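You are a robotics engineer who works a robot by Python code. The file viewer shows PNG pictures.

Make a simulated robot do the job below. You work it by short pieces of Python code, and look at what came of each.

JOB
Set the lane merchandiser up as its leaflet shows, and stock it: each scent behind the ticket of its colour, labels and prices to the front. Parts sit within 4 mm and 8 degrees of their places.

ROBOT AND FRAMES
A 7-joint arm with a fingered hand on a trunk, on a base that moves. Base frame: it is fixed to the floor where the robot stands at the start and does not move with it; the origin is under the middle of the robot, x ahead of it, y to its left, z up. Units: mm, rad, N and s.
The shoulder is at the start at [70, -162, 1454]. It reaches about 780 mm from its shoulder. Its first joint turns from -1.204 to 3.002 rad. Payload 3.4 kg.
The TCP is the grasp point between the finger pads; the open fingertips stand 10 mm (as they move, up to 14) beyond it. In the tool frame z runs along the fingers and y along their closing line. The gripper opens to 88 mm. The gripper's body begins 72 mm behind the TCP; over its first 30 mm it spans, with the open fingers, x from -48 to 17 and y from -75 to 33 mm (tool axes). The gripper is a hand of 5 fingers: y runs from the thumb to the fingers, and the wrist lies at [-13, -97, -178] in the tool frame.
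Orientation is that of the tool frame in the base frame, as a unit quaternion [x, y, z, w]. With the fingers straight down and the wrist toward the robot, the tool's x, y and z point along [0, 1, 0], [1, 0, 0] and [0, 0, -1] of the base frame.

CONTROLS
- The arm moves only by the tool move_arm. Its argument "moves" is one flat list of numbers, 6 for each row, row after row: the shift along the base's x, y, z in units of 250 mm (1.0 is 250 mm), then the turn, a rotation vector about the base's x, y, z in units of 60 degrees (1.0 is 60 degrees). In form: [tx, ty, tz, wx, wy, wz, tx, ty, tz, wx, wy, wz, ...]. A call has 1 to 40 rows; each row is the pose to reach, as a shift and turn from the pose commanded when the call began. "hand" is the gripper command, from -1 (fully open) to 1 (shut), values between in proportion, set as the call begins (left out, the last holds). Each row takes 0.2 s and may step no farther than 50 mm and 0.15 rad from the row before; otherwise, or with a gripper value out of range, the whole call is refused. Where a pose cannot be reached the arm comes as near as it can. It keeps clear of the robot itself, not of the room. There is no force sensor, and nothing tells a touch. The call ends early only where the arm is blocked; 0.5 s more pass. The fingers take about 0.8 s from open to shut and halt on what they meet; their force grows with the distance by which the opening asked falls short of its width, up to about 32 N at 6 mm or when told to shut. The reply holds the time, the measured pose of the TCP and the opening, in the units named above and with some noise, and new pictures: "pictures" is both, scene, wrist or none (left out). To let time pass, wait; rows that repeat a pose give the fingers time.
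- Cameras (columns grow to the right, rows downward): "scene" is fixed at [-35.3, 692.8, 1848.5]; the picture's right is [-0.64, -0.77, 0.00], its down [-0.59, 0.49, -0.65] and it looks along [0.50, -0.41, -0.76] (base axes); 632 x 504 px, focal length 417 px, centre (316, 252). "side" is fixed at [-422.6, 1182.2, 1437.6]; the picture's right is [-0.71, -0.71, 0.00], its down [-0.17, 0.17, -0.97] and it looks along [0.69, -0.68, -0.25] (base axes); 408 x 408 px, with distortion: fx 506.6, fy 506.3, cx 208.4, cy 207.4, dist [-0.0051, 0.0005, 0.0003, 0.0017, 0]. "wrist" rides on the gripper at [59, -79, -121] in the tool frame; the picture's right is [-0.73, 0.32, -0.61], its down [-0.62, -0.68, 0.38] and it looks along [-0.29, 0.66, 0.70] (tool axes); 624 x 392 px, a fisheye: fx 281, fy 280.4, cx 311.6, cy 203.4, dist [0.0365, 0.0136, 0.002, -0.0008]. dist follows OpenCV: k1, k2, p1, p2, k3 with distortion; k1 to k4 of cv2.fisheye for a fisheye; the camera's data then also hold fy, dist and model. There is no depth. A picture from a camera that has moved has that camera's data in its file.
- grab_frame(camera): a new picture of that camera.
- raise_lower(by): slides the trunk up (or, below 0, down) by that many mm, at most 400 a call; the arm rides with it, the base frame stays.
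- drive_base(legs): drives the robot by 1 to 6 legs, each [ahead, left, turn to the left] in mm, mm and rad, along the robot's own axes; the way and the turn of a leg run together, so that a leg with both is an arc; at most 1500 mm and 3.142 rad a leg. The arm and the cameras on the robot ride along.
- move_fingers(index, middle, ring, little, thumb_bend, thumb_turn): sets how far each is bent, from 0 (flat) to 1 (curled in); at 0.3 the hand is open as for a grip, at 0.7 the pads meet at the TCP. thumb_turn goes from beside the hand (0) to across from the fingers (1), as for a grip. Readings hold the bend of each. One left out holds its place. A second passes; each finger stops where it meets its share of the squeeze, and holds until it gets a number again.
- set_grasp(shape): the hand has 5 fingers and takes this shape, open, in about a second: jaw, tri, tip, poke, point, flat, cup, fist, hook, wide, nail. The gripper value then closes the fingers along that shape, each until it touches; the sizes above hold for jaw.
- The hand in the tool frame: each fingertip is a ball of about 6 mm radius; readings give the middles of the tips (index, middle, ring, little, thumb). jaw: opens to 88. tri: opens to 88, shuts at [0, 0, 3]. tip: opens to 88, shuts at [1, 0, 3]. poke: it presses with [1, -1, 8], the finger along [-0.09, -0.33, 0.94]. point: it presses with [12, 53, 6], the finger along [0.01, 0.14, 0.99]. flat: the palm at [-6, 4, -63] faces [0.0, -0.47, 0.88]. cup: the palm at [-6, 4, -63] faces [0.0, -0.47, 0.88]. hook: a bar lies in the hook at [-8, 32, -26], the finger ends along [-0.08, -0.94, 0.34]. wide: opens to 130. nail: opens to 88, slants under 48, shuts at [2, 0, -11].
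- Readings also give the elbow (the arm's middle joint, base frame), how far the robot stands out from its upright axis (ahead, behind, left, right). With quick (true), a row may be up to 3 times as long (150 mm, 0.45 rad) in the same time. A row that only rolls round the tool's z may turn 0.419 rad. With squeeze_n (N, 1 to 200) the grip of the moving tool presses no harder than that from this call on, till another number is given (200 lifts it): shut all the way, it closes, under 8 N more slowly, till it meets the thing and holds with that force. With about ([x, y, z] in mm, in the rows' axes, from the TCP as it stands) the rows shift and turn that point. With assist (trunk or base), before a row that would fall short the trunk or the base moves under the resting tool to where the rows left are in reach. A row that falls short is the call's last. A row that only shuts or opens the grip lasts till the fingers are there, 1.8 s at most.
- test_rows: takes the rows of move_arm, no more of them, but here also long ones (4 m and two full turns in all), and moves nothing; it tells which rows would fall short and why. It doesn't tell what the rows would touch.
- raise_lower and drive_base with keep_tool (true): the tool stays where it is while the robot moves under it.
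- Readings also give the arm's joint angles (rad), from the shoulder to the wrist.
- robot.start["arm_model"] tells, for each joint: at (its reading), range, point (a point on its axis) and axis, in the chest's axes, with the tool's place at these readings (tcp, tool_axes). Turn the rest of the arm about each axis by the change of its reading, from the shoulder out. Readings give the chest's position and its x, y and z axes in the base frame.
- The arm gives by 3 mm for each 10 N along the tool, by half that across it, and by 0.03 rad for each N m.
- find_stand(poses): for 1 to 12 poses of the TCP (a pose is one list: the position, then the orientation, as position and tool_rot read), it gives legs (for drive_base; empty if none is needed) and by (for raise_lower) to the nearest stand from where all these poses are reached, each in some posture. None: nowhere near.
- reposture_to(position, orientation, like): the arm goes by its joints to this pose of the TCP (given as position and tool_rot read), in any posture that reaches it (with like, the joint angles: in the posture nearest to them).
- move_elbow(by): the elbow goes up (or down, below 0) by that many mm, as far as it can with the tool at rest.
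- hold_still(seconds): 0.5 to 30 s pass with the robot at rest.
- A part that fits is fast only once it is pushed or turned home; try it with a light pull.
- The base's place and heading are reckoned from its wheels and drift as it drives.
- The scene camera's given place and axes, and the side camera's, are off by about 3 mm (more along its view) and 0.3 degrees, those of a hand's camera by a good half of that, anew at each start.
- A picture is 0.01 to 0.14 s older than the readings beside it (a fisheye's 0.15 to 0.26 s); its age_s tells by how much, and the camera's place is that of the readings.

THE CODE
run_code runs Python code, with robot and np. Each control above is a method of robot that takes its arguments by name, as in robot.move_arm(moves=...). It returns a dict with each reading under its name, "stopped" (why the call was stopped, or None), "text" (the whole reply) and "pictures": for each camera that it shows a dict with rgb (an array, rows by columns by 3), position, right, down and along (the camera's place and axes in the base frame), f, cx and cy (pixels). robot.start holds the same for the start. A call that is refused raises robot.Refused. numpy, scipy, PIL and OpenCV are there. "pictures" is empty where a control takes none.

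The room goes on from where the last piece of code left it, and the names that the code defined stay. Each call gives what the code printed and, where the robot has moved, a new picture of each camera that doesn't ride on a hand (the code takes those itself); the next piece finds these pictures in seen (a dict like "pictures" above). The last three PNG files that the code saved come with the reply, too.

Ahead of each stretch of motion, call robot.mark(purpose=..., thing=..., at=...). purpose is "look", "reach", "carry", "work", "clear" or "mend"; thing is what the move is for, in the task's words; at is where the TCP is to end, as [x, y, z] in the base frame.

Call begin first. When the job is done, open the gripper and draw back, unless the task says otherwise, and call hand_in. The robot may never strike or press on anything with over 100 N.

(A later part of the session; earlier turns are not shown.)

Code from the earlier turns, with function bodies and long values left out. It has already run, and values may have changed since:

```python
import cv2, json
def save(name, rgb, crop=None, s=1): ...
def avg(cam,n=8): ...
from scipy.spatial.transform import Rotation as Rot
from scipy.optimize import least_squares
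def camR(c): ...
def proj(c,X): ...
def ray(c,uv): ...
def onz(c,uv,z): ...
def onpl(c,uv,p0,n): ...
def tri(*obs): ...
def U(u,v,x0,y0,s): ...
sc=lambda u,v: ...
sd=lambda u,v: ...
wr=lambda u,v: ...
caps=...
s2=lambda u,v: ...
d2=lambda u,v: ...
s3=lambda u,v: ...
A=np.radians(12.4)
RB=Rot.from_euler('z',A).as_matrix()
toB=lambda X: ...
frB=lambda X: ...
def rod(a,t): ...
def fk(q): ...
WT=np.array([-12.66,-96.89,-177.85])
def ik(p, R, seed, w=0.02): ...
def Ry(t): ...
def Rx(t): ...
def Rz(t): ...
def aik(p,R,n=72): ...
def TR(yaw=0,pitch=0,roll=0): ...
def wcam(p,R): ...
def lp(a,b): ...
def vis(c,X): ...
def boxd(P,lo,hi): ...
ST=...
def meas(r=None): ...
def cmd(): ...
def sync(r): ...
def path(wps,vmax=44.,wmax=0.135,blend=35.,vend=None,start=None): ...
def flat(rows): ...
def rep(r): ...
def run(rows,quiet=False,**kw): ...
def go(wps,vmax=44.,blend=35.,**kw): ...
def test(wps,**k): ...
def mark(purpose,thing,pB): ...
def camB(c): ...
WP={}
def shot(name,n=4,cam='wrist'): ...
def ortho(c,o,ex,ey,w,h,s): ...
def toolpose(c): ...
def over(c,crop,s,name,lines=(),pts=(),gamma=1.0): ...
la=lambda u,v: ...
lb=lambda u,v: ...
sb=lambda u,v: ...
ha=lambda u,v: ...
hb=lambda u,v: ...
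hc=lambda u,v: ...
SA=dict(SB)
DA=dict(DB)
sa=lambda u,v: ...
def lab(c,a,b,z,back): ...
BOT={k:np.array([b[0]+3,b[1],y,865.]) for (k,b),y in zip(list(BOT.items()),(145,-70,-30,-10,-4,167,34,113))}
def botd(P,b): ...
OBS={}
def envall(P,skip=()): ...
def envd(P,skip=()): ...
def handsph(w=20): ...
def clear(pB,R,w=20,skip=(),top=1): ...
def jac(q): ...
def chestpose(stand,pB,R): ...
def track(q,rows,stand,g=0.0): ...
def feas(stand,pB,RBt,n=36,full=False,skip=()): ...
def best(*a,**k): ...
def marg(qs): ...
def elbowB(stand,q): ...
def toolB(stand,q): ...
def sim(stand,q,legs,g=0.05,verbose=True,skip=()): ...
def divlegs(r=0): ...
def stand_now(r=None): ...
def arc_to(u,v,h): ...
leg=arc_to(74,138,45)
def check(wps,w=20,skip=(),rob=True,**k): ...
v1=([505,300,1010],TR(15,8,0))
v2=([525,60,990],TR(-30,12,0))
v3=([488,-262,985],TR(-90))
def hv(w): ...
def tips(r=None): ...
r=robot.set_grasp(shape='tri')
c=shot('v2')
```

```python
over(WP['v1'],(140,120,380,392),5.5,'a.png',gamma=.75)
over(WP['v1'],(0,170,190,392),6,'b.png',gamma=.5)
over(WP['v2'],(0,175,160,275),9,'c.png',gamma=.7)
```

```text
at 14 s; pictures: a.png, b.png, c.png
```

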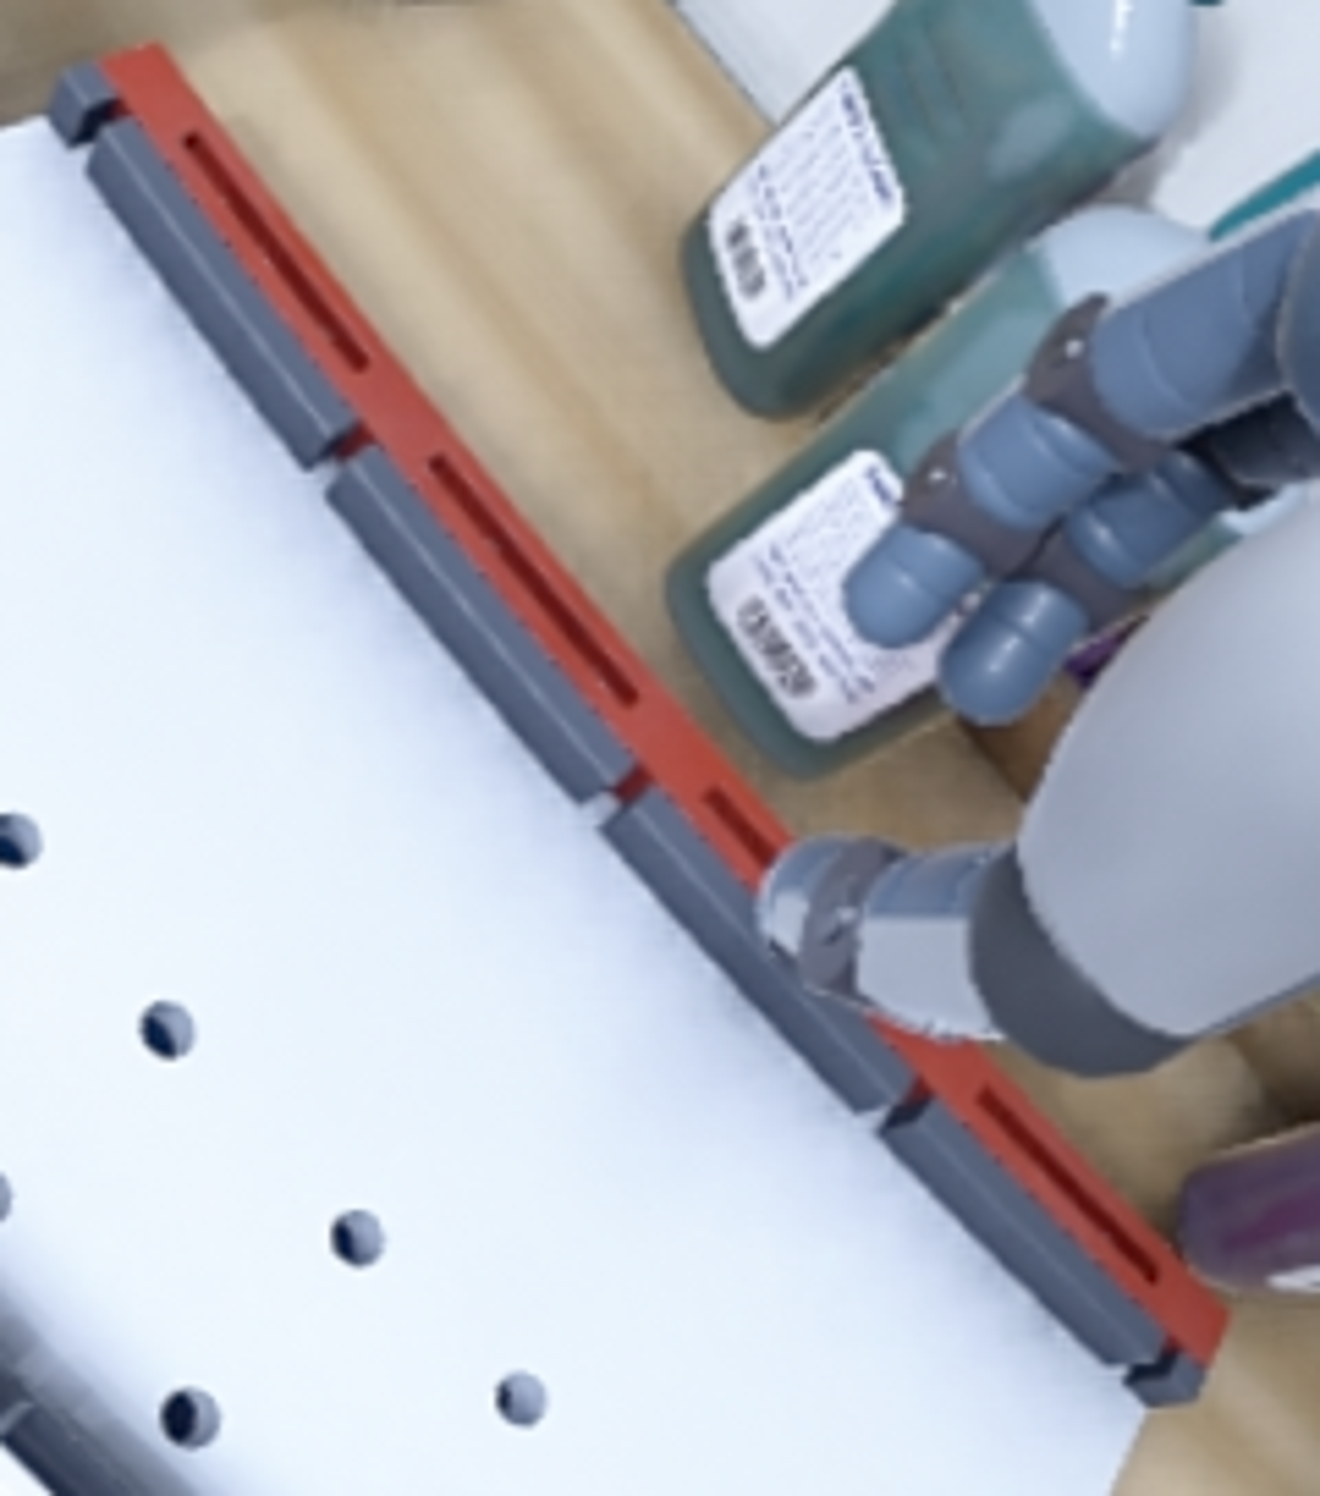

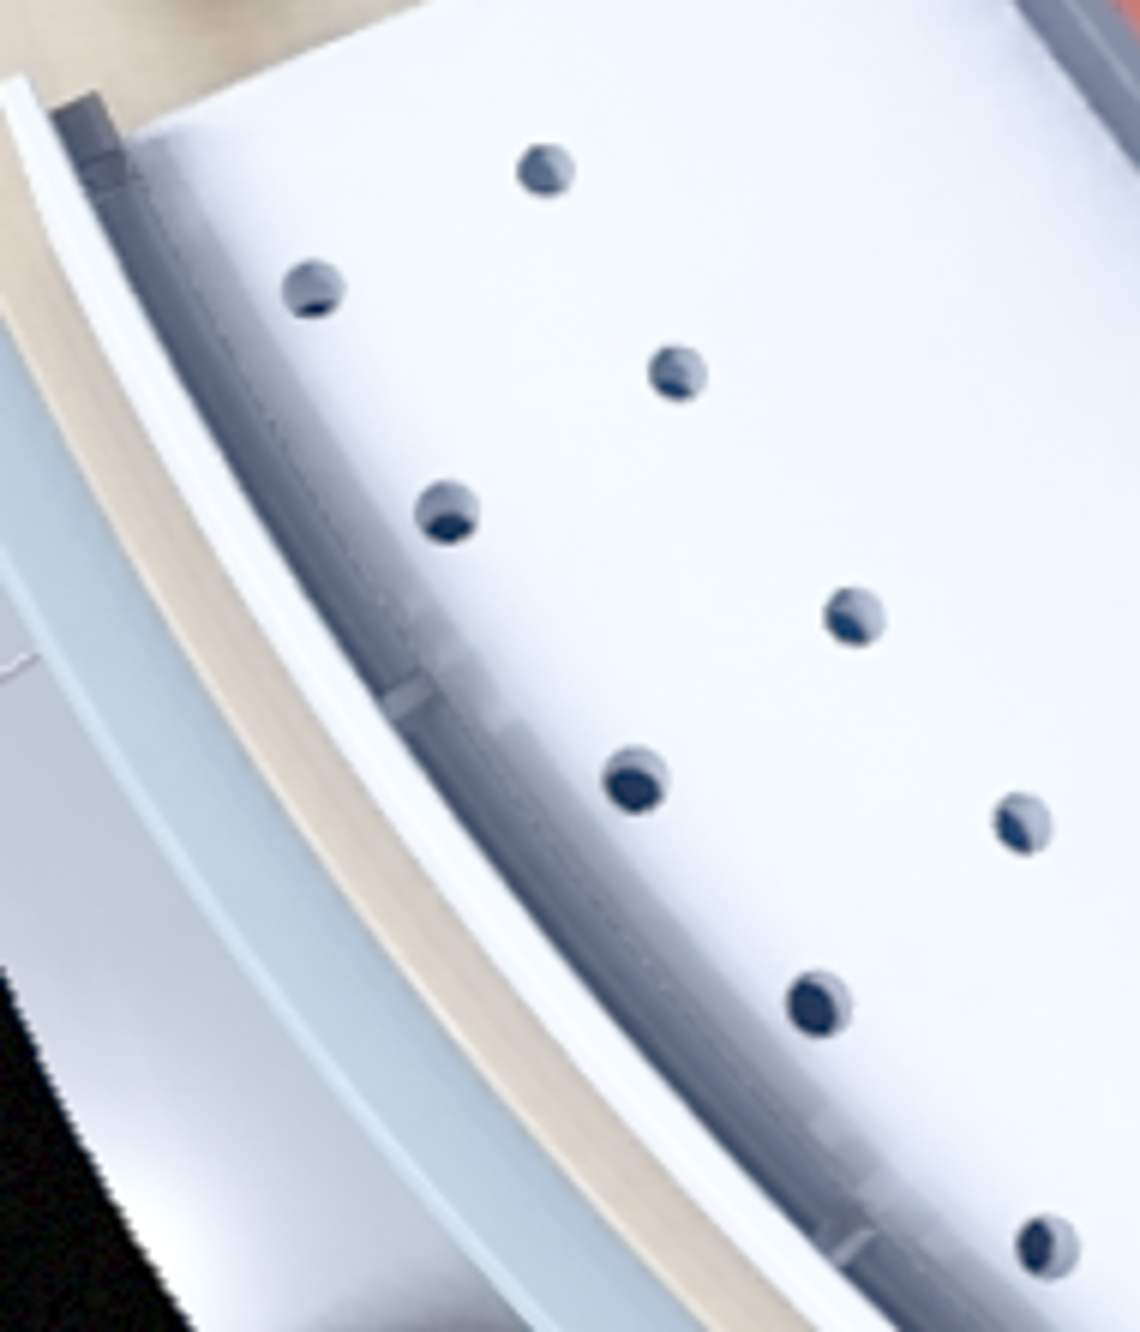

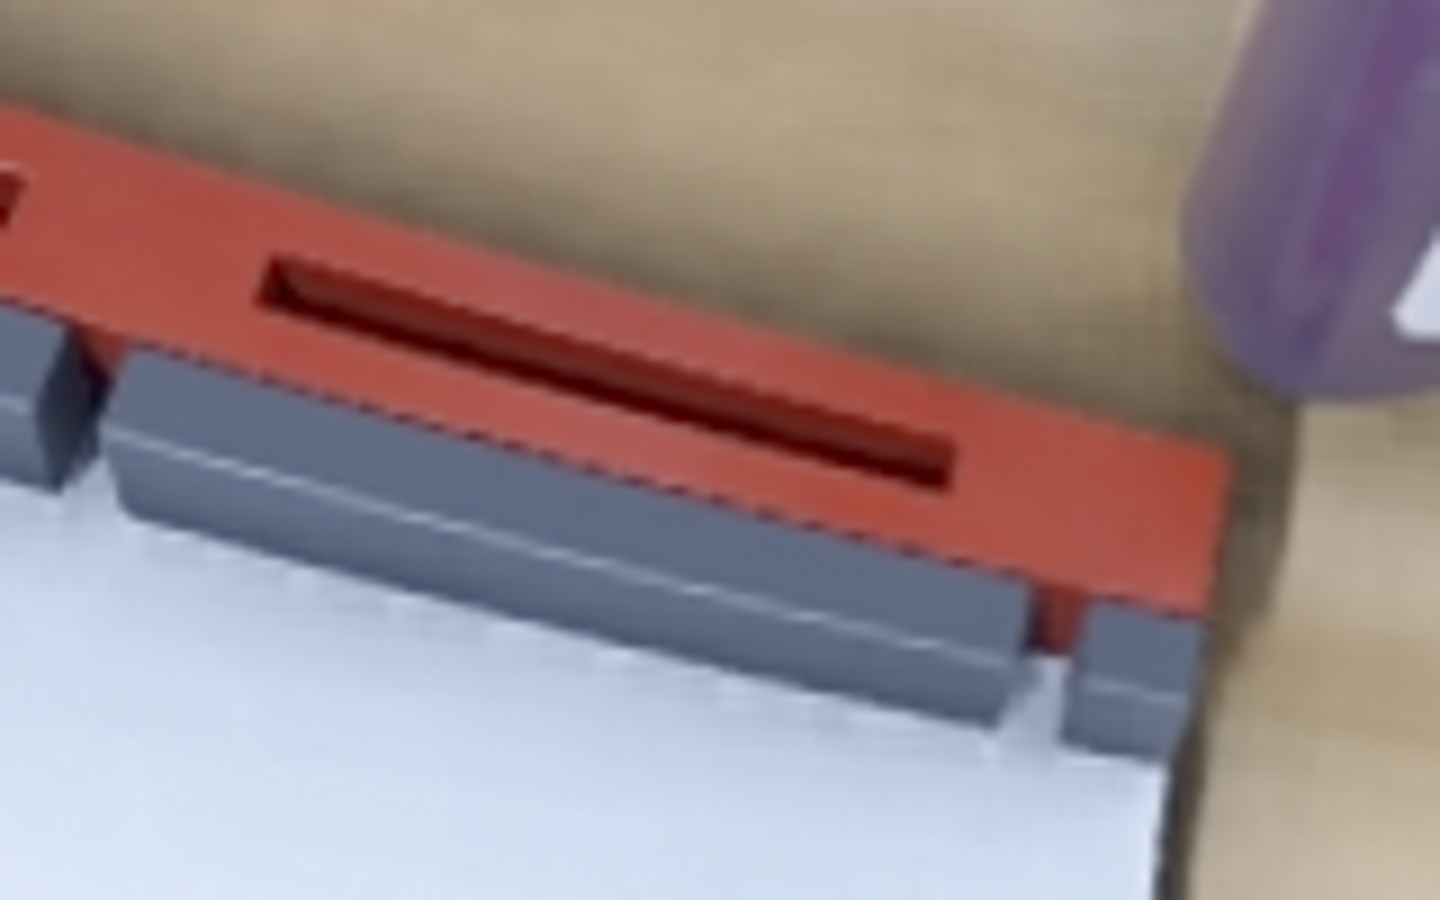

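```python
from scipy.ndimage import map_coordinates, gaussian_filter
def gray(c):
    if 'g' not in c: c['g']=c['rgb'].mean(2)
    return c['g']
def blob(c,uv,rad):
    g=gray(c); uv=np.array(uv,float)
    for it in range(4):
        R_=rad*1.7; xs=np.arange(-R_,R_+.01,.2); X,Y=np.meshgrid(xs,xs); rr=np.hypot(X,Y)
        I=map_coordinates(g,[Y+uv[1],X+uv[0]],order=3,mode='nearest') if False else cv2.remap(g.astype(np.float32),(X+uv[0]).astype(np.float32),(Y+uv[1]).astype(np.float32),cv2.INTER_CUBIC)
        ring=(rr>rad*1.4)&(rr<R_); Am=np.stack([X[ring],Y[ring],np.ones(ring.sum())],1); co=np.linalg.lstsq(Am,I[ring],rcond=None)[0]
        d=1-I/(co[0]*X+co[1]*Y+co[2]); ins=d[rr<rad*.7]; th=max(np.percentile(ins,10)*.6,0.05)
        m=(d>th)&(rr<rad*1.45)
        if m.sum()==0: return None
        uv=uv+[X[m].mean(),Y[m].mean()]
    return uv,np.sqrt(m.sum()*.04/np.pi)
TP=dict(P=77.7,hs=17.5,dr=-38.,a1=83.,a2=91.,a3=107.,h=18.,sw=5.5,at=99.,tw=5.,tl=56.,L=168.,a4=-54.,a5=-62.,a6=-66.,h2=18.,h3=24.)
def tpt(t,k):
    n=k[0]; lane=lambda i:(i-1.5)*t['P']; slot=lambda i:(i-2)*t['P']
    if n=='hole': return [k[1]*t['dr'],lane(k[2]//2)+(k[2]%2*2-1)*t['hs'],0]
    if n=='tk': return [t['at']+k[2]*t['tw']/2,lane(k[1])+k[3]*t['tl']/2,t['h']]
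    if n=='sl': return [t[k[3]],slot(k[1])+k[2]*t['sw']/2,t[k[4]] if k[4] else 0]
    if n=='end': return [t[k[2]],k[1]*t['L'],t[k[3]] if k[3] else 0]
O=[]
va=lambda u,v:U(u,v,140,120,5.5); vb=lambda u,v:U(u,v,0,170,6); vc=lambda u,v:U(u,v,0,175,9); db=lambda u,v:U(u,v,45,195,8)
for k,a in [(('end',1,'a3','h'),(158,43)),(('end',-1,'a3','h'),(1228,1318)),(('end',1,'a2','h'),(102,62)),(('end',-1,'a2','h'),(1202,1370)),
 (('tk',3,1,1),(195,131)),(('tk',3,-1,1),(182,141)),(('tk',3,1,-1),(371,364)),(('tk',3,-1,-1),(357,374)),(('tk',2,1,1),(443,453)),(('tk',2,-1,1),(428,464)),(('tk',2,1,-1),(640,695)),(('tk',2,-1,-1),(626,706)),
 (('tk',1,1,1),(716,785)),(('tk',1,-1,1),(702,797)),(('tk',0,1,1),(990,1085)),(('tk',0,-1,1),(977,1099)),(('tk',0,1,-1),(1161,1272)),(('tk',0,-1,-1),(1150,1286)),
 (('sl',3,1,'a1',0),(308,471)),(('sl',3,-1,'a1',0),(325,494)),(('sl',2,1,'a1',0),(580,805)),(('sl',2,-1,'a1',0),(601,828)),(('sl',1,1,'a1',0),(858,1113)),(('sl',1,-1,'a1',0),(877,1132)),(('sl',0,1,'a1',0),(1110,1366)),(('sl',0,-1,'a1',0),(1124,1380)),(('sl',4,1,'a1',0),(68,147)),(('sl',4,-1,'a1',0),(85,170)),
 (('sl',3,1,'a2','h'),(358,421)),(('sl',3,-1,'a2','h'),(377,445)),(('sl',2,1,'a2','h'),(637,765)),(('sl',2,-1,'a2','h'),(656,786)),(('sl',1,1,'a2','h'),(917,1080)),(('sl',1,-1,'a2','h'),(932,1098))]: O.append(('v1',k,va(*a),.4))
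for k,a in [(('end',1,'a5','h3'),(24,73)),(('end',1,'a6','h3'),(0,84)),(('end',1,'a4','h2'),(97,91)),(('end',1,'a5','h2'),(52,113)),(('end',1,'a4',0),(127,140)),(('sl',3,1,'a4','h2'),(421,672)),(('sl',3,-1,'a4','h2'),(436,697))]: O.append(('v1',k,vb(*a),.6))
for k,a in [(('tk',0,1,1),(272,255)),(('tk',0,-1,1),(253,303)),(('tk',0,1,-1),(957,440)),(('tk',0,-1,-1),(950,492)),(('end',-1,'a3','h'),(1230,457)),(('end',-1,'a2','h'),(1208,618)),(('end',-1,'a1','h'),(1193,697)),(('end',-1,'a1',0),(1168,762)),
 (('sl',0,1,'a2','h'),(1032,580)),(('sl',0,-1,'a2','h'),(1088,600)),(('sl',0,1,'a1','h'),(1018,667)),(('sl',0,-1,'a1','h'),(1076,683)),(('sl',0,1,'a1',0),(997,728)),(('sl',0,-1,'a1',0),(1060,742)),
 (('sl',1,1,'a2','h'),(72,325)),(('sl',1,-1,'a2','h'),(132,345)),(('sl',1,1,'a1','h'),(32,410)),(('sl',1,-1,'a1','h'),(100,430)),(('sl',1,1,'a1',0),(57,494)),(('sl',1,-1,'a1',0),(125,515))]: O.append(('v2',k,vc(*a),.4))
for k,a in [(('tk',0,0,1),(433,608)),(('tk',0,0,-1),(660,677)),(('tk',1,0,1),(157,510)),(('tk',1,0,-1),(357,577)),(('end',-1,'a3','h'),(762,680)),(('sl',0,1,'a1',0),(676,771)),(('sl',1,1,'a1',0),(364,673)),(('end',-1,'a1',0),(735,790))]: O.append(('l1',k,la(*a),.5))
for k,a in [(('tk',0,0,-1),(860,163)),(('tk',0,0,1),(745,280)),(('tk',1,0,-1),(700,328)),(('tk',1,0,1),(572,457)),(('tk',2,0,-1),(522,510)),(('tk',2,0,1),(388,645)),(('tk',3,0,-1),(338,700)),(('tk',3,0,1),(192,850)),(('end',-1,'a3','h'),(890,108)),(('end',1,'a3','h'),(113,897)),(('end',-1,'a6','h3'),(1343,368)),(('end',1,'a6','h3'),(580,1270))]: O.append(('S',k,sb(*a),.5))
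for k,a in [(('end',1,'a3','h'),(580,1048)),(('end',1,'a6','h3'),(1078,1178))]: O.append(('D',k,db(*a),.5))
O.append(('D',('end',-1,'a6','h3'),sd(1146,438),.5))
WP['S']=SA; WP['D']=DA
def addh(v,row,idx,uvs,rad):
    for i,uv in zip(idx,uvs):
        b=blob(WP[v],uv,rad); O.append((v,('hole',row,i),b[0],.25))
        if np.linalg.norm(b[0]-uv)>1: print('far',v,row,i,b,uv)
addh('v1',0,range(7,1,-1),[lb(*a) for a in [(227,496),(282,580),(355,681),(426,767),(511,862),(586,935)]],4.8)
addh('v1',1,range(7,2,-1),[lb(*a) for a in [(130,545),(186,638),(264,749),(341,843),(436,943)]],5.2)
addh('v2',0,[0],[lb(175,935)],6.8)
addh('l1',0,range(3),[la(459,1090),la(292,1035),la(113,964)],3.6)
addh('w0',0,range(6),[wr(*a) for a in [(472,174),(423,144),(364,108),(316,79),(260,47),(215,21)]],3.)
addh('S',0,range(8),[sb(*a) for a in [(1100,374),(1026,455),(939,553),(860,641),(767,746),(682,841),(580,956),(490,1057)]],1.6)
for i,a in zip(range(1,8),[(1398,838),(1328,885),(1267,929),(1189,982),(1120,1029),(1036,1089),(959,1142)]): O.append(('D',('hole',0,i),db(*a),.4))
# free points: cap tops and leaflet corners
FP={}
def addf(n,obs):
    FP[n]=tri(*[(WP[v],uv) for v,uv in obs])[0]
    for v,uv in obs: O.append((v,('f',n),np.array(uv),.6))
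ex={'purpleB':[('l1',la(957,55)),('v2',lb(660,113))],'pinkB':[('v2',lb(965,255)),('l1',lb(792,502))],'yellowB':[('l1',lb(384,393))],'pinkA':[('l1',lb(234,342))],'greenB':[('l1',lb(87,395))],'greenA':[('l1',lb(85,326)),('v1',lb(921,236))],'yellowA':[('v1',lb(715,17))],'purpleA':[]}
for k,(a,b) in caps.items(): addf(k,[('S',sc(*a)),('D',sd(*b))]+ex[k])
addf('lfTR',[('S',s2(778,58)),('D',d2(832,105)),('l2',U(1283,222,0,0,4))])
addf('lfBR',[('S',s2(860,655)),('D',d2(960,858)),('l2',U(1250,1113,0,0,4))])
addf('shL',[('S',s2(342,1108)),('D',d2(322,1055)),('l1',lb(205,127)),('v1',lb(1345,263))])
addf('shR',[('S',s2(927,638)),('D',d2(1048,853)),('v2',lb(1318,323))])
def adjcam(c,dp,dr):
    d={k:v for k,v in c.items()}; Rm=Rot.from_rotvec(dr).as_matrix()
    d['position']=c['position']+dp
    for k in ('right','down','along'): d[k]=Rm@c[k]
    return d
def rigid(c,x):
    Rm=Rot.from_euler('z',x[2]).as_matrix(); d=dict(c); o=np.array([500,200,0.])
    d['position']=Rm@(c['position']-o)+o+[x[0],x[1],0]
    for k in ('right','down','along'): d[k]=Rm@c[k]
    return d
def mount(c,m):
    M=camR(c); return adjcam(c,M.T@m[:3],M.T@m[3:])
views=['v1','v2','l1','l2','w0','S','D']; tk=list(TP); fk_=list(FP)
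def unpack(x):
    t=dict(zip(tk,x[:len(tk)])); i=len(tk); T=x[i:i+4]; i+=4; m=x[i:i+6]; i+=6; dr=x[i:i+3]; i+=3; C={}; pri=[m[:3]/1.7,m[3:]/.003,dr/[10,10,.03]]
    for v in views:
        e=x[i:i+6]; i+=6; c=WP[v]
        if v in 'SD': c=adjcam(c,e[:3],e[3:]); pri+=[e[:3]/4,e[3:]/.006]
        else:
            c=adjcam(mount(c,m),e[:3],e[3:]); pri+=[e[:3]/.6,e[3:]/.0015]
        if v not in('v1','v2'): c=rigid(c,dr)
        C[v]=c
    F={n:x[i+3*j:i+3*j+3] for j,n in enumerate(fk_)}
    return t,T,m,dr,C,F,np.concatenate(pri)
def t2w(T,X): return np.array(X,float)@Rot.from_euler('z',T[3]).as_matrix().T+T[:3]
def resid(x,show=False):
    t,T,m,dr,C,F,pri=unpack(x); rs=[]
    for v in views:
        oo=[o for o in O if o[0]==v]
        Xl=t2w(T,[tpt(t,o[1]) if o[1][0]!='f' else [0,0,0] for o in oo])
        X=np.array([F[o[1][1]] if o[1][0]=='f' else Xl[j] for j,o in enumerate(oo)])
        e=proj(C[v],X)-np.array([o[2] for o in oo]); rs.append((e/np.array([o[3] for o in oo])[:,None]).ravel())
        if show: print(v,np.sqrt((e**2).mean()).round(2),[(o[1],ee.round(1)) for o,ee in zip(oo,e) if np.linalg.norm(ee)>1.2])
    return np.concatenate(rs+[pri,(x[:len(tk)]-np.array(list(TP.values())))/20])
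x0=np.concatenate([list(TP.values()),[473,312,884,0],np.zeros(9+6*len(views))]+[FP[n] for n in fk_])
s=least_squares(resid,x0,loss='soft_l1',x_scale='jac'); resid(s.x,True)
t,T,m,dr,C,F,pri=unpack(s.x)
print({k:round(float(v),2) for k,v in t.items()}); print('T',T[:3],np.degrees(T[3]),'mount',m[:3],np.degrees(m[3:]),'drift',dr[:2],np.degrees(dr[2]))
for n in F: print(n,F[n])
i=len(tk)+13
for j,v in enumerate(views): print(v,s.x[i+6*j:i+6*j+3],np.degrees(s.x[i+6*j+3:i+6*j+6]))
```

```text
far v1 1 4 (array([135.06, 337.45]), np.float64(4.712249745098538)) [136.1 336.9]
far l1 0 0 (array([ 82.8 , 389.67]), np.float64(4.41512145131879)) [ 83.05 387.77]
far l1 0 2 (array([ 18.85, 365.55]), np.float64(4.34389342099632)) [ 20.14 364.86]
v1 0.52 [(('end', 1, 'a2', 'h'), array([-1.5,  0. ])), (('end', 1, 'a5', 'h2'), array([-1.6,  0.3])), (('end', 1, 'a4', 0), array([-2.7,  0.5])), (('sl', 3, -1, 'a4', 'h2'), array([1.9, 1.1]))]
v2 0.32 []
l1 0.41 []
l2 0.13 []
w0 0.05 []
S 0.27 []
D 0.14 []
{'P': 78.24, 'hs': 18.03, 'dr': -37.67, 'a1': 84.94, 'a2': 92.07, 'a3': 107.42, 'h': 12.71, 'sw': 5.21, 'at': 100.35, 'tw': 4.27, 'tl': 57.08, 'L': 168.29, 'a4': -52.56, 'a5': -60.25, 'a6': -64.16, 'h2': 13.16, 'h3': 23.44}
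T [472.15 305.06 884.14] -1.1210999521891676 mount [ 0.2   1.14 -0.88] [-0.12 -0.26 -0.02] drift [ 0.93 -9.88] -1.6303680216947483
purpleA [ 463.54  526.42 1043.48]
yellowA [ 692.36  498.26 1043.73]
greenA [ 701.48  361.14 1042.48]
greenB [ 629.55  297.24 1043.56]
pinkA [ 733.45  273.57 1042.7 ]
yellowB [ 714.31  168.29 1043.64]
purpleB [ 623.83  111.73 1042.96]
pinkB [ 714.98  -72.33 1042.88]
lfTR [ 732.49 -171.99 1468.21]
lfBR [ 670.17 -172.21 1171.7 ]
shL [ 659.83  260.05 1170.01]
shR [ 651.66 -214.06 1169.41]
v1 [-0.05  0.    0.95] [ 0.03  0.07 -0.01]
v2 [ 0.05  0.03 -0.84] [0.   0.01 0.01]
l1 [-0.09 -0.01 -2.68] [-0.06  0.07 -0.02]
l2 [ 0.04 -0.05  0.17] [-0.02 -0.02 -0.  ]
w0 [0.09 0.06 0.5 ] [ 0.04 -0.05 -0.  ]
S [-1.97  0.12  2.04] [0.08 0.22 0.27]
D [-0.11 -0.85 -0.87] [ 0.06  0.12 -0.02]
at 14 s; pictures: none, as the robot has not moved
```

```python
TM=dict(t); MNT=m.copy(); TO=np.array([473,312,884.]); OFF=np.zeros(3)
def reframe(T):
    """tray was found at T (x,y,z,yaw) in the present working frame: move the frame so that it lies at TO again"""
    global RB,OFF,A
    Rz_=Rot.from_euler('z',T[3]).as_matrix()
    OFF=OFF+RB@(np.array(T[:3])-Rz_@TO); RB=RB@Rz_; A=A+T[3]
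    return lambda X:(np.asarray(X)-T[:3])@Rz_+TO,Rz_
def toB(X): return (np.asarray(X,float)-OFF)@RB
def frB(X): return np.asarray(X,float)@RB.T+OFF
f_,Rz_=reframe(T)
def recam(c,f_,Rz_):
    d=dict(c); d['position']=f_(c['position'])
    for k in ('right','down','along'): d[k]=c[k]@Rz_
    return d
for v in views: WP[v]=recam(C[v],f_,Rz_)
SB,DB=WP['S'],WP['D']
for k in BOT: BOT[k][:2]=f_(F[k])[:2]; BOT[k][2]+=-.3
print({k:b.round(1).tolist() for k,b in BOT.items()}); print([f_(F[k]) for k in ('shL','shR','lfTR','lfBR')])
def camB(c):
    d=dict(c); d['position']=toB(c['position'])
    for k in ('right','down','along'): d[k]=np.array(c[k])@RB
    return d
def shot(name,n=4,cam='wrist'):
    c=avg(cam,n)
    if cam=='wrist':
        c=camB(c); tp=toolpose(c); c=mount(c,MNT); c['tool']=tp
    else:
        rgb=c['rgb']; c={k:v for k,v in (SB if cam=='scene' else DB).items() if k!='g'}; c['rgb']=rgb
    c['cmd']=cmd(); c['last']=ST['last']; WP[name]=c; return c
def TW(k): return TO+np.array(tpt(TM,k),float)
for n,uv in [('div1 far',s3(645,482)),('div1 near',s3(990,660)),('div5 far',s3(865,258)),('div5 near',s3(1198,418))]:
    print(n,onz(SB,uv,934))
print(tri((SB,s3(645,482)),(DB,sd(1122,240))),tri((SB,s3(990,660)),(DB,sd(1322,273))),tri((SB,s3(645,482)),(DB,sd(1122,240)),(WP['l1'],lb(849,864))))
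for uv in [(849,864),(916,868),(978,869),(1031,871),(1080,869)]: print(onz(WP['l1'],lb(*uv),934))
print('bench',onz(SB,s3(1325,435),860),onz(SB,sc(510,1270),860),onz(SB,s3(548,68),860),onz(SB,sc(46,833),860))
print(cmd())
```

```text
{'purpleA': [460.1, 533.2, 144.7, 865.0], 'yellowA': [689.4, 509.5, -70.3, 865.0], 'greenA': [701.2, 372.6, -30.3, 865.0], 'greenB': [630.5, 307.3, -10.3, 865.0], 'pinkA': [734.9, 285.6, -4.3, 865.0], 'yellowB': [717.8, 180.0, 166.7, 865.0], 'purpleB': [628.4, 121.7, 33.7, 865.0], 'pinkB': [723.2, -60.6, 112.7, 865.0]}
[array([ 661.53,  270.67, 1169.88]), array([ 662.64, -203.51, 1169.28]), array([ 742.62, -159.86, 1468.08]), array([ 680.33, -161.3 , 1171.57])]
div1 far [ 559.32 -109.58  934.  ]
div1 near [ 408.93 -111.01  934.  ]
div5 far [ 559.21 -270.77  934.  ]
div5 near [ 407.99 -270.6   934.  ]
(array([ 560.99, -113.87,  929.34]), array([0.2, 0.2])) (array([ 408.66, -111.13,  934.01]), array([0.1, 0.1])) (array([ 558.62, -109.81,  930.97]), array([0.76, 0.13, 0.3 ]))
[ 556.11 -107.54  934.  ]
[ 555.78 -147.46  934.  ]
[ 556.24 -188.65  934.  ]
[ 554.98 -227.16  934.  ]
[ 555.9  -267.94  934.  ]
bench [ 384.22 -371.32  860.  ] [376.66 625.14 860.  ] [ 780.18 -370.59  860.  ] [781.2 625.8 860. ]
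(array([530.64,  68.03, 989.86]), array([[ 0.48,  0.86,  0.18],
       [ 0.88, -0.47, -0.1 ],
       [ 0.  ,  0.21, -0.98]]))
at 14 s; pictures: none, as the robot has not moved
```

```python
OBS['div']=((408,-273,865),(560,-107,932)); OBS['push']=((605,-255,865),(680,-95,955)); OBS['tick']=((670,-16,865),(682,268,934))
wps=[([510,-130,990],TR(-60,8)),([484,-269,965],TR(-90))]
check(wps,w=22,rob=False)
mark('reach','divider',[484,-270,924])
go(wps); c=shot('h1'); save('a.png',c['rgb'],s=2.5); print(c['tool'][0])
```

```text
rows 11 marg 0.08 j 6 q2min 0.12 qend [-0.46  0.26  1.09  1.49 -0.11 -1.33  1.38] hand (24.5, 'div') arm 189
t 16.4 p [ 481.6 -270.4  964.7] err [-2.4 -1.4 -0.3] rot err [-0.02 -0.23  0.31] grip 22.2 stopped None
   q [-0.56  0.3   0.99  1.51 -0.02 -1.34  1.5 ] elbow [ 220. -106. 1203.] chest [  76.  138. 1455.]
[ 482.75 -269.2   964.6 ]
at 16 s; pictures: scene, side, a.png
```

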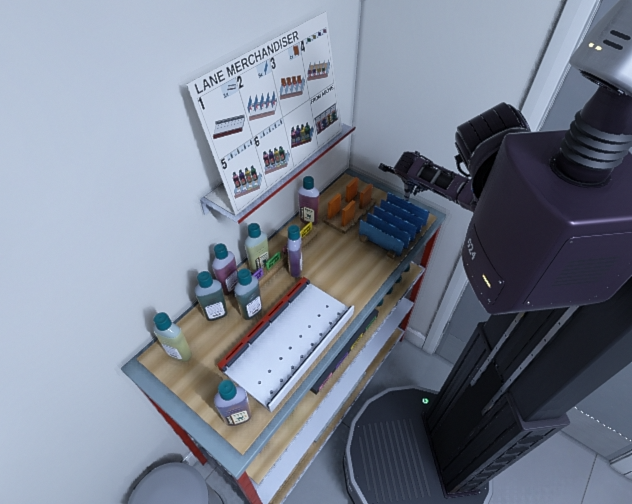

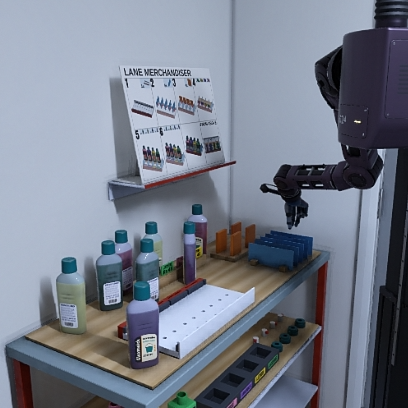

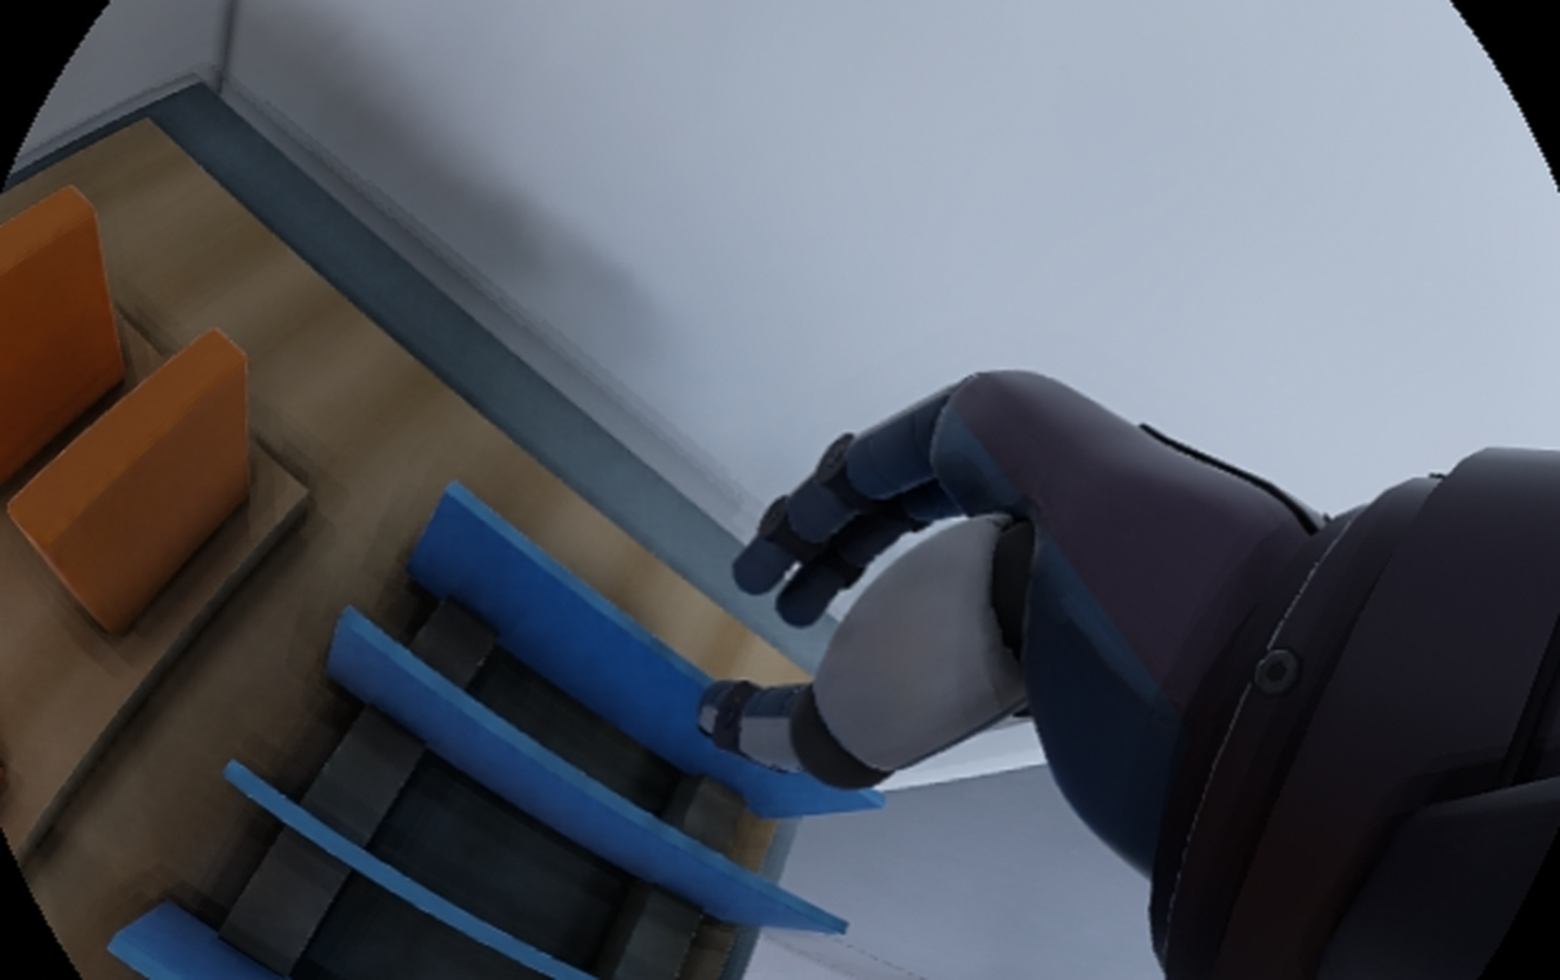

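```python
c=WP['h1']
for n,uv,z in [('d5 top far -v',(455,479),931),('d5 top far +v',(445,490),931),('d5 top near +v',(884,807),931),('d5 near -v',(884,795),931),('d4 far -v',(350,605),931),('d4 far +v',(338,620),931),('d4 near +v',(845,934),931),('d3 far -v',(235,759),931),('d3 far +v',(223,774),931),('d2 far -v',(118,930),931),('d2 far +v',(107,946),931),('d5 bot far',(406,567),866),('d5 bot near',(762,818),866),('d4 bot far',(326,672),866)]:
    print(n,onz(c,lb(*uv),z))
def boxl(ctr,R,dims):
    h=np.array(dims)/2; L=[]
    for ax in range(3):
        o=[i for i in range(3) if i!=ax]
        for s1 in (-1,1):
            for s2_ in (-1,1):
                a=np.zeros(3); a[o[0]]=s1*h[o[0]]; a[o[1]]=s2_*h[o[1]]; b=a.copy(); a[ax]=-h[ax]; b[ax]=h[ax]
                n1=np.zeros(3); n1[o[0]]=s1; n2=np.zeros(3); n2[o[1]]=s2_
                L.append((ctr+R@a,ctr+R@b,R@n1,R@n2))
    return L
def boxvis(c,ctr,R,dims):
    out=[]
    for a,b,n1,n2 in boxl(np.array(ctr,float),R,dims):
        d=c['position']-(a+b)/2
        if d@n1>0 or d@n2>0: out.append([a,b])
    return out
L=[]
for v in (-270,-230,-190,-150): L+=boxvis(c,[484,v,898.5],np.eye(3),(150,4,65))
over(c,(30,170,370,392),4.6,'a.png',lines=L,gamma=.6);
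```

```text
d5 top far -v [ 557.01 -272.4   931.  ]
d5 top far +v [ 557.07 -268.35  931.  ]
d5 top near +v [ 404.39 -268.84  931.  ]
d5 near -v [ 405.75 -272.31  931.  ]
d4 far -v [ 556.81 -231.82  931.  ]
d4 far +v [ 556.81 -227.53  931.  ]
d4 near +v [ 404.45 -228.06  931.  ]
d3 far -v [ 556.57 -191.44  931.  ]
d3 far +v [ 556.78 -187.63  931.  ]
d2 far -v [ 556.95 -151.12  931.  ]
d2 far +v [ 557.1  -147.36  931.  ]
d5 bot far [ 557.45 -270.89  866.  ]
d5 bot near [ 403.53 -269.75  866.  ]
d4 bot far [ 557.02 -228.59  866.  ]
at 16 s; pictures: a.png
```

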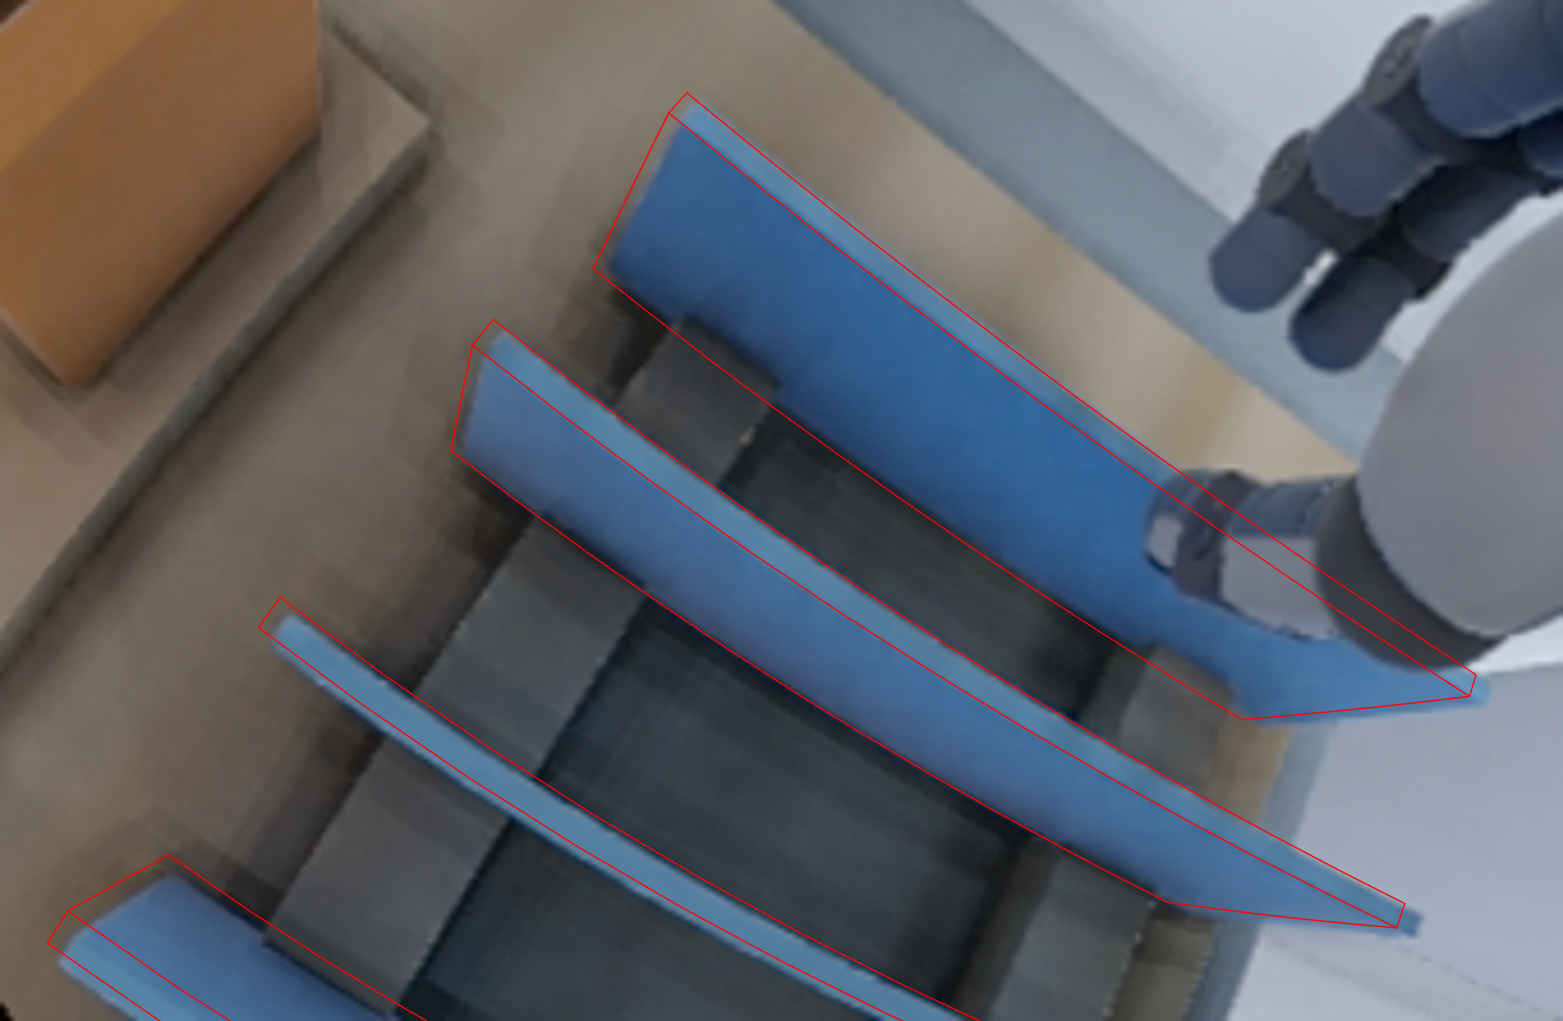

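```python
def grip(w=None,hand=None,**k):
    p,R=cmd(); r=run([(p,R)],hand=hv(w) if hand is None else hand,quiet=True,**k); tips(); return r
go([([482.3,-270.2,920],None,20)])
grip(hand=1,squeeze_n=20)
c=shot('g1')
mark('carry','divider',[489,155.5,975])
go([([482.3,-270.2,945],None,14),([482.3,-270.2,1010],None)],blend=10); tips()
c=shot('c1'); save('a.png',c['rgb'],s=2.5)
shot('c1s',4,'scene'); shot('c1d',4,'side');
```

```text
t 17.5 p [ 481.4 -269.7  920.9] err [-0.9  0.5  0.9] rot err [-0.1   0.13  0.2 ] grip 22.2 stopped None
   q [-0.5   0.32  0.93  1.31 -0.07 -1.2   1.56] elbow [ 235.  -98. 1194.] chest [  77.  138. 1455.]
   tips [[9.1, 3.1, 3.5], [-9.7, 3.9, 2.3], [-21.3, -7.0, -51.8], [-30.1, -5.8, -57.2], [-0.3, -6.0, 2.5]] bend [0.69, 0.71, 1.0, 1.0, 0.69, 1.0] w 0.0
t 21.5 p [ 483.8 -270.  1009.6] err [ 1.5  0.2 -0.4] rot err [-0.01 -0.11  0.2 ] grip 0.0 stopped None
   q [-0.93  0.54  0.78  1.66  0.31 -1.41  1.88] elbow [ 226. -183. 1285.] chest [  76.  138. 1454.]
   tips [[8.4, 1.9, 3.7], [-9.7, 3.9, 2.3], [-20.0, -3.3, -55.5], [-31.5, -4.2, -58.5], [-1.4, -7.9, 1.2]] bend [0.7, 0.71, 1.0, 1.0, 0.69, 1.0] w 0.0
at 21 s; pictures: scene, side, a.png
```

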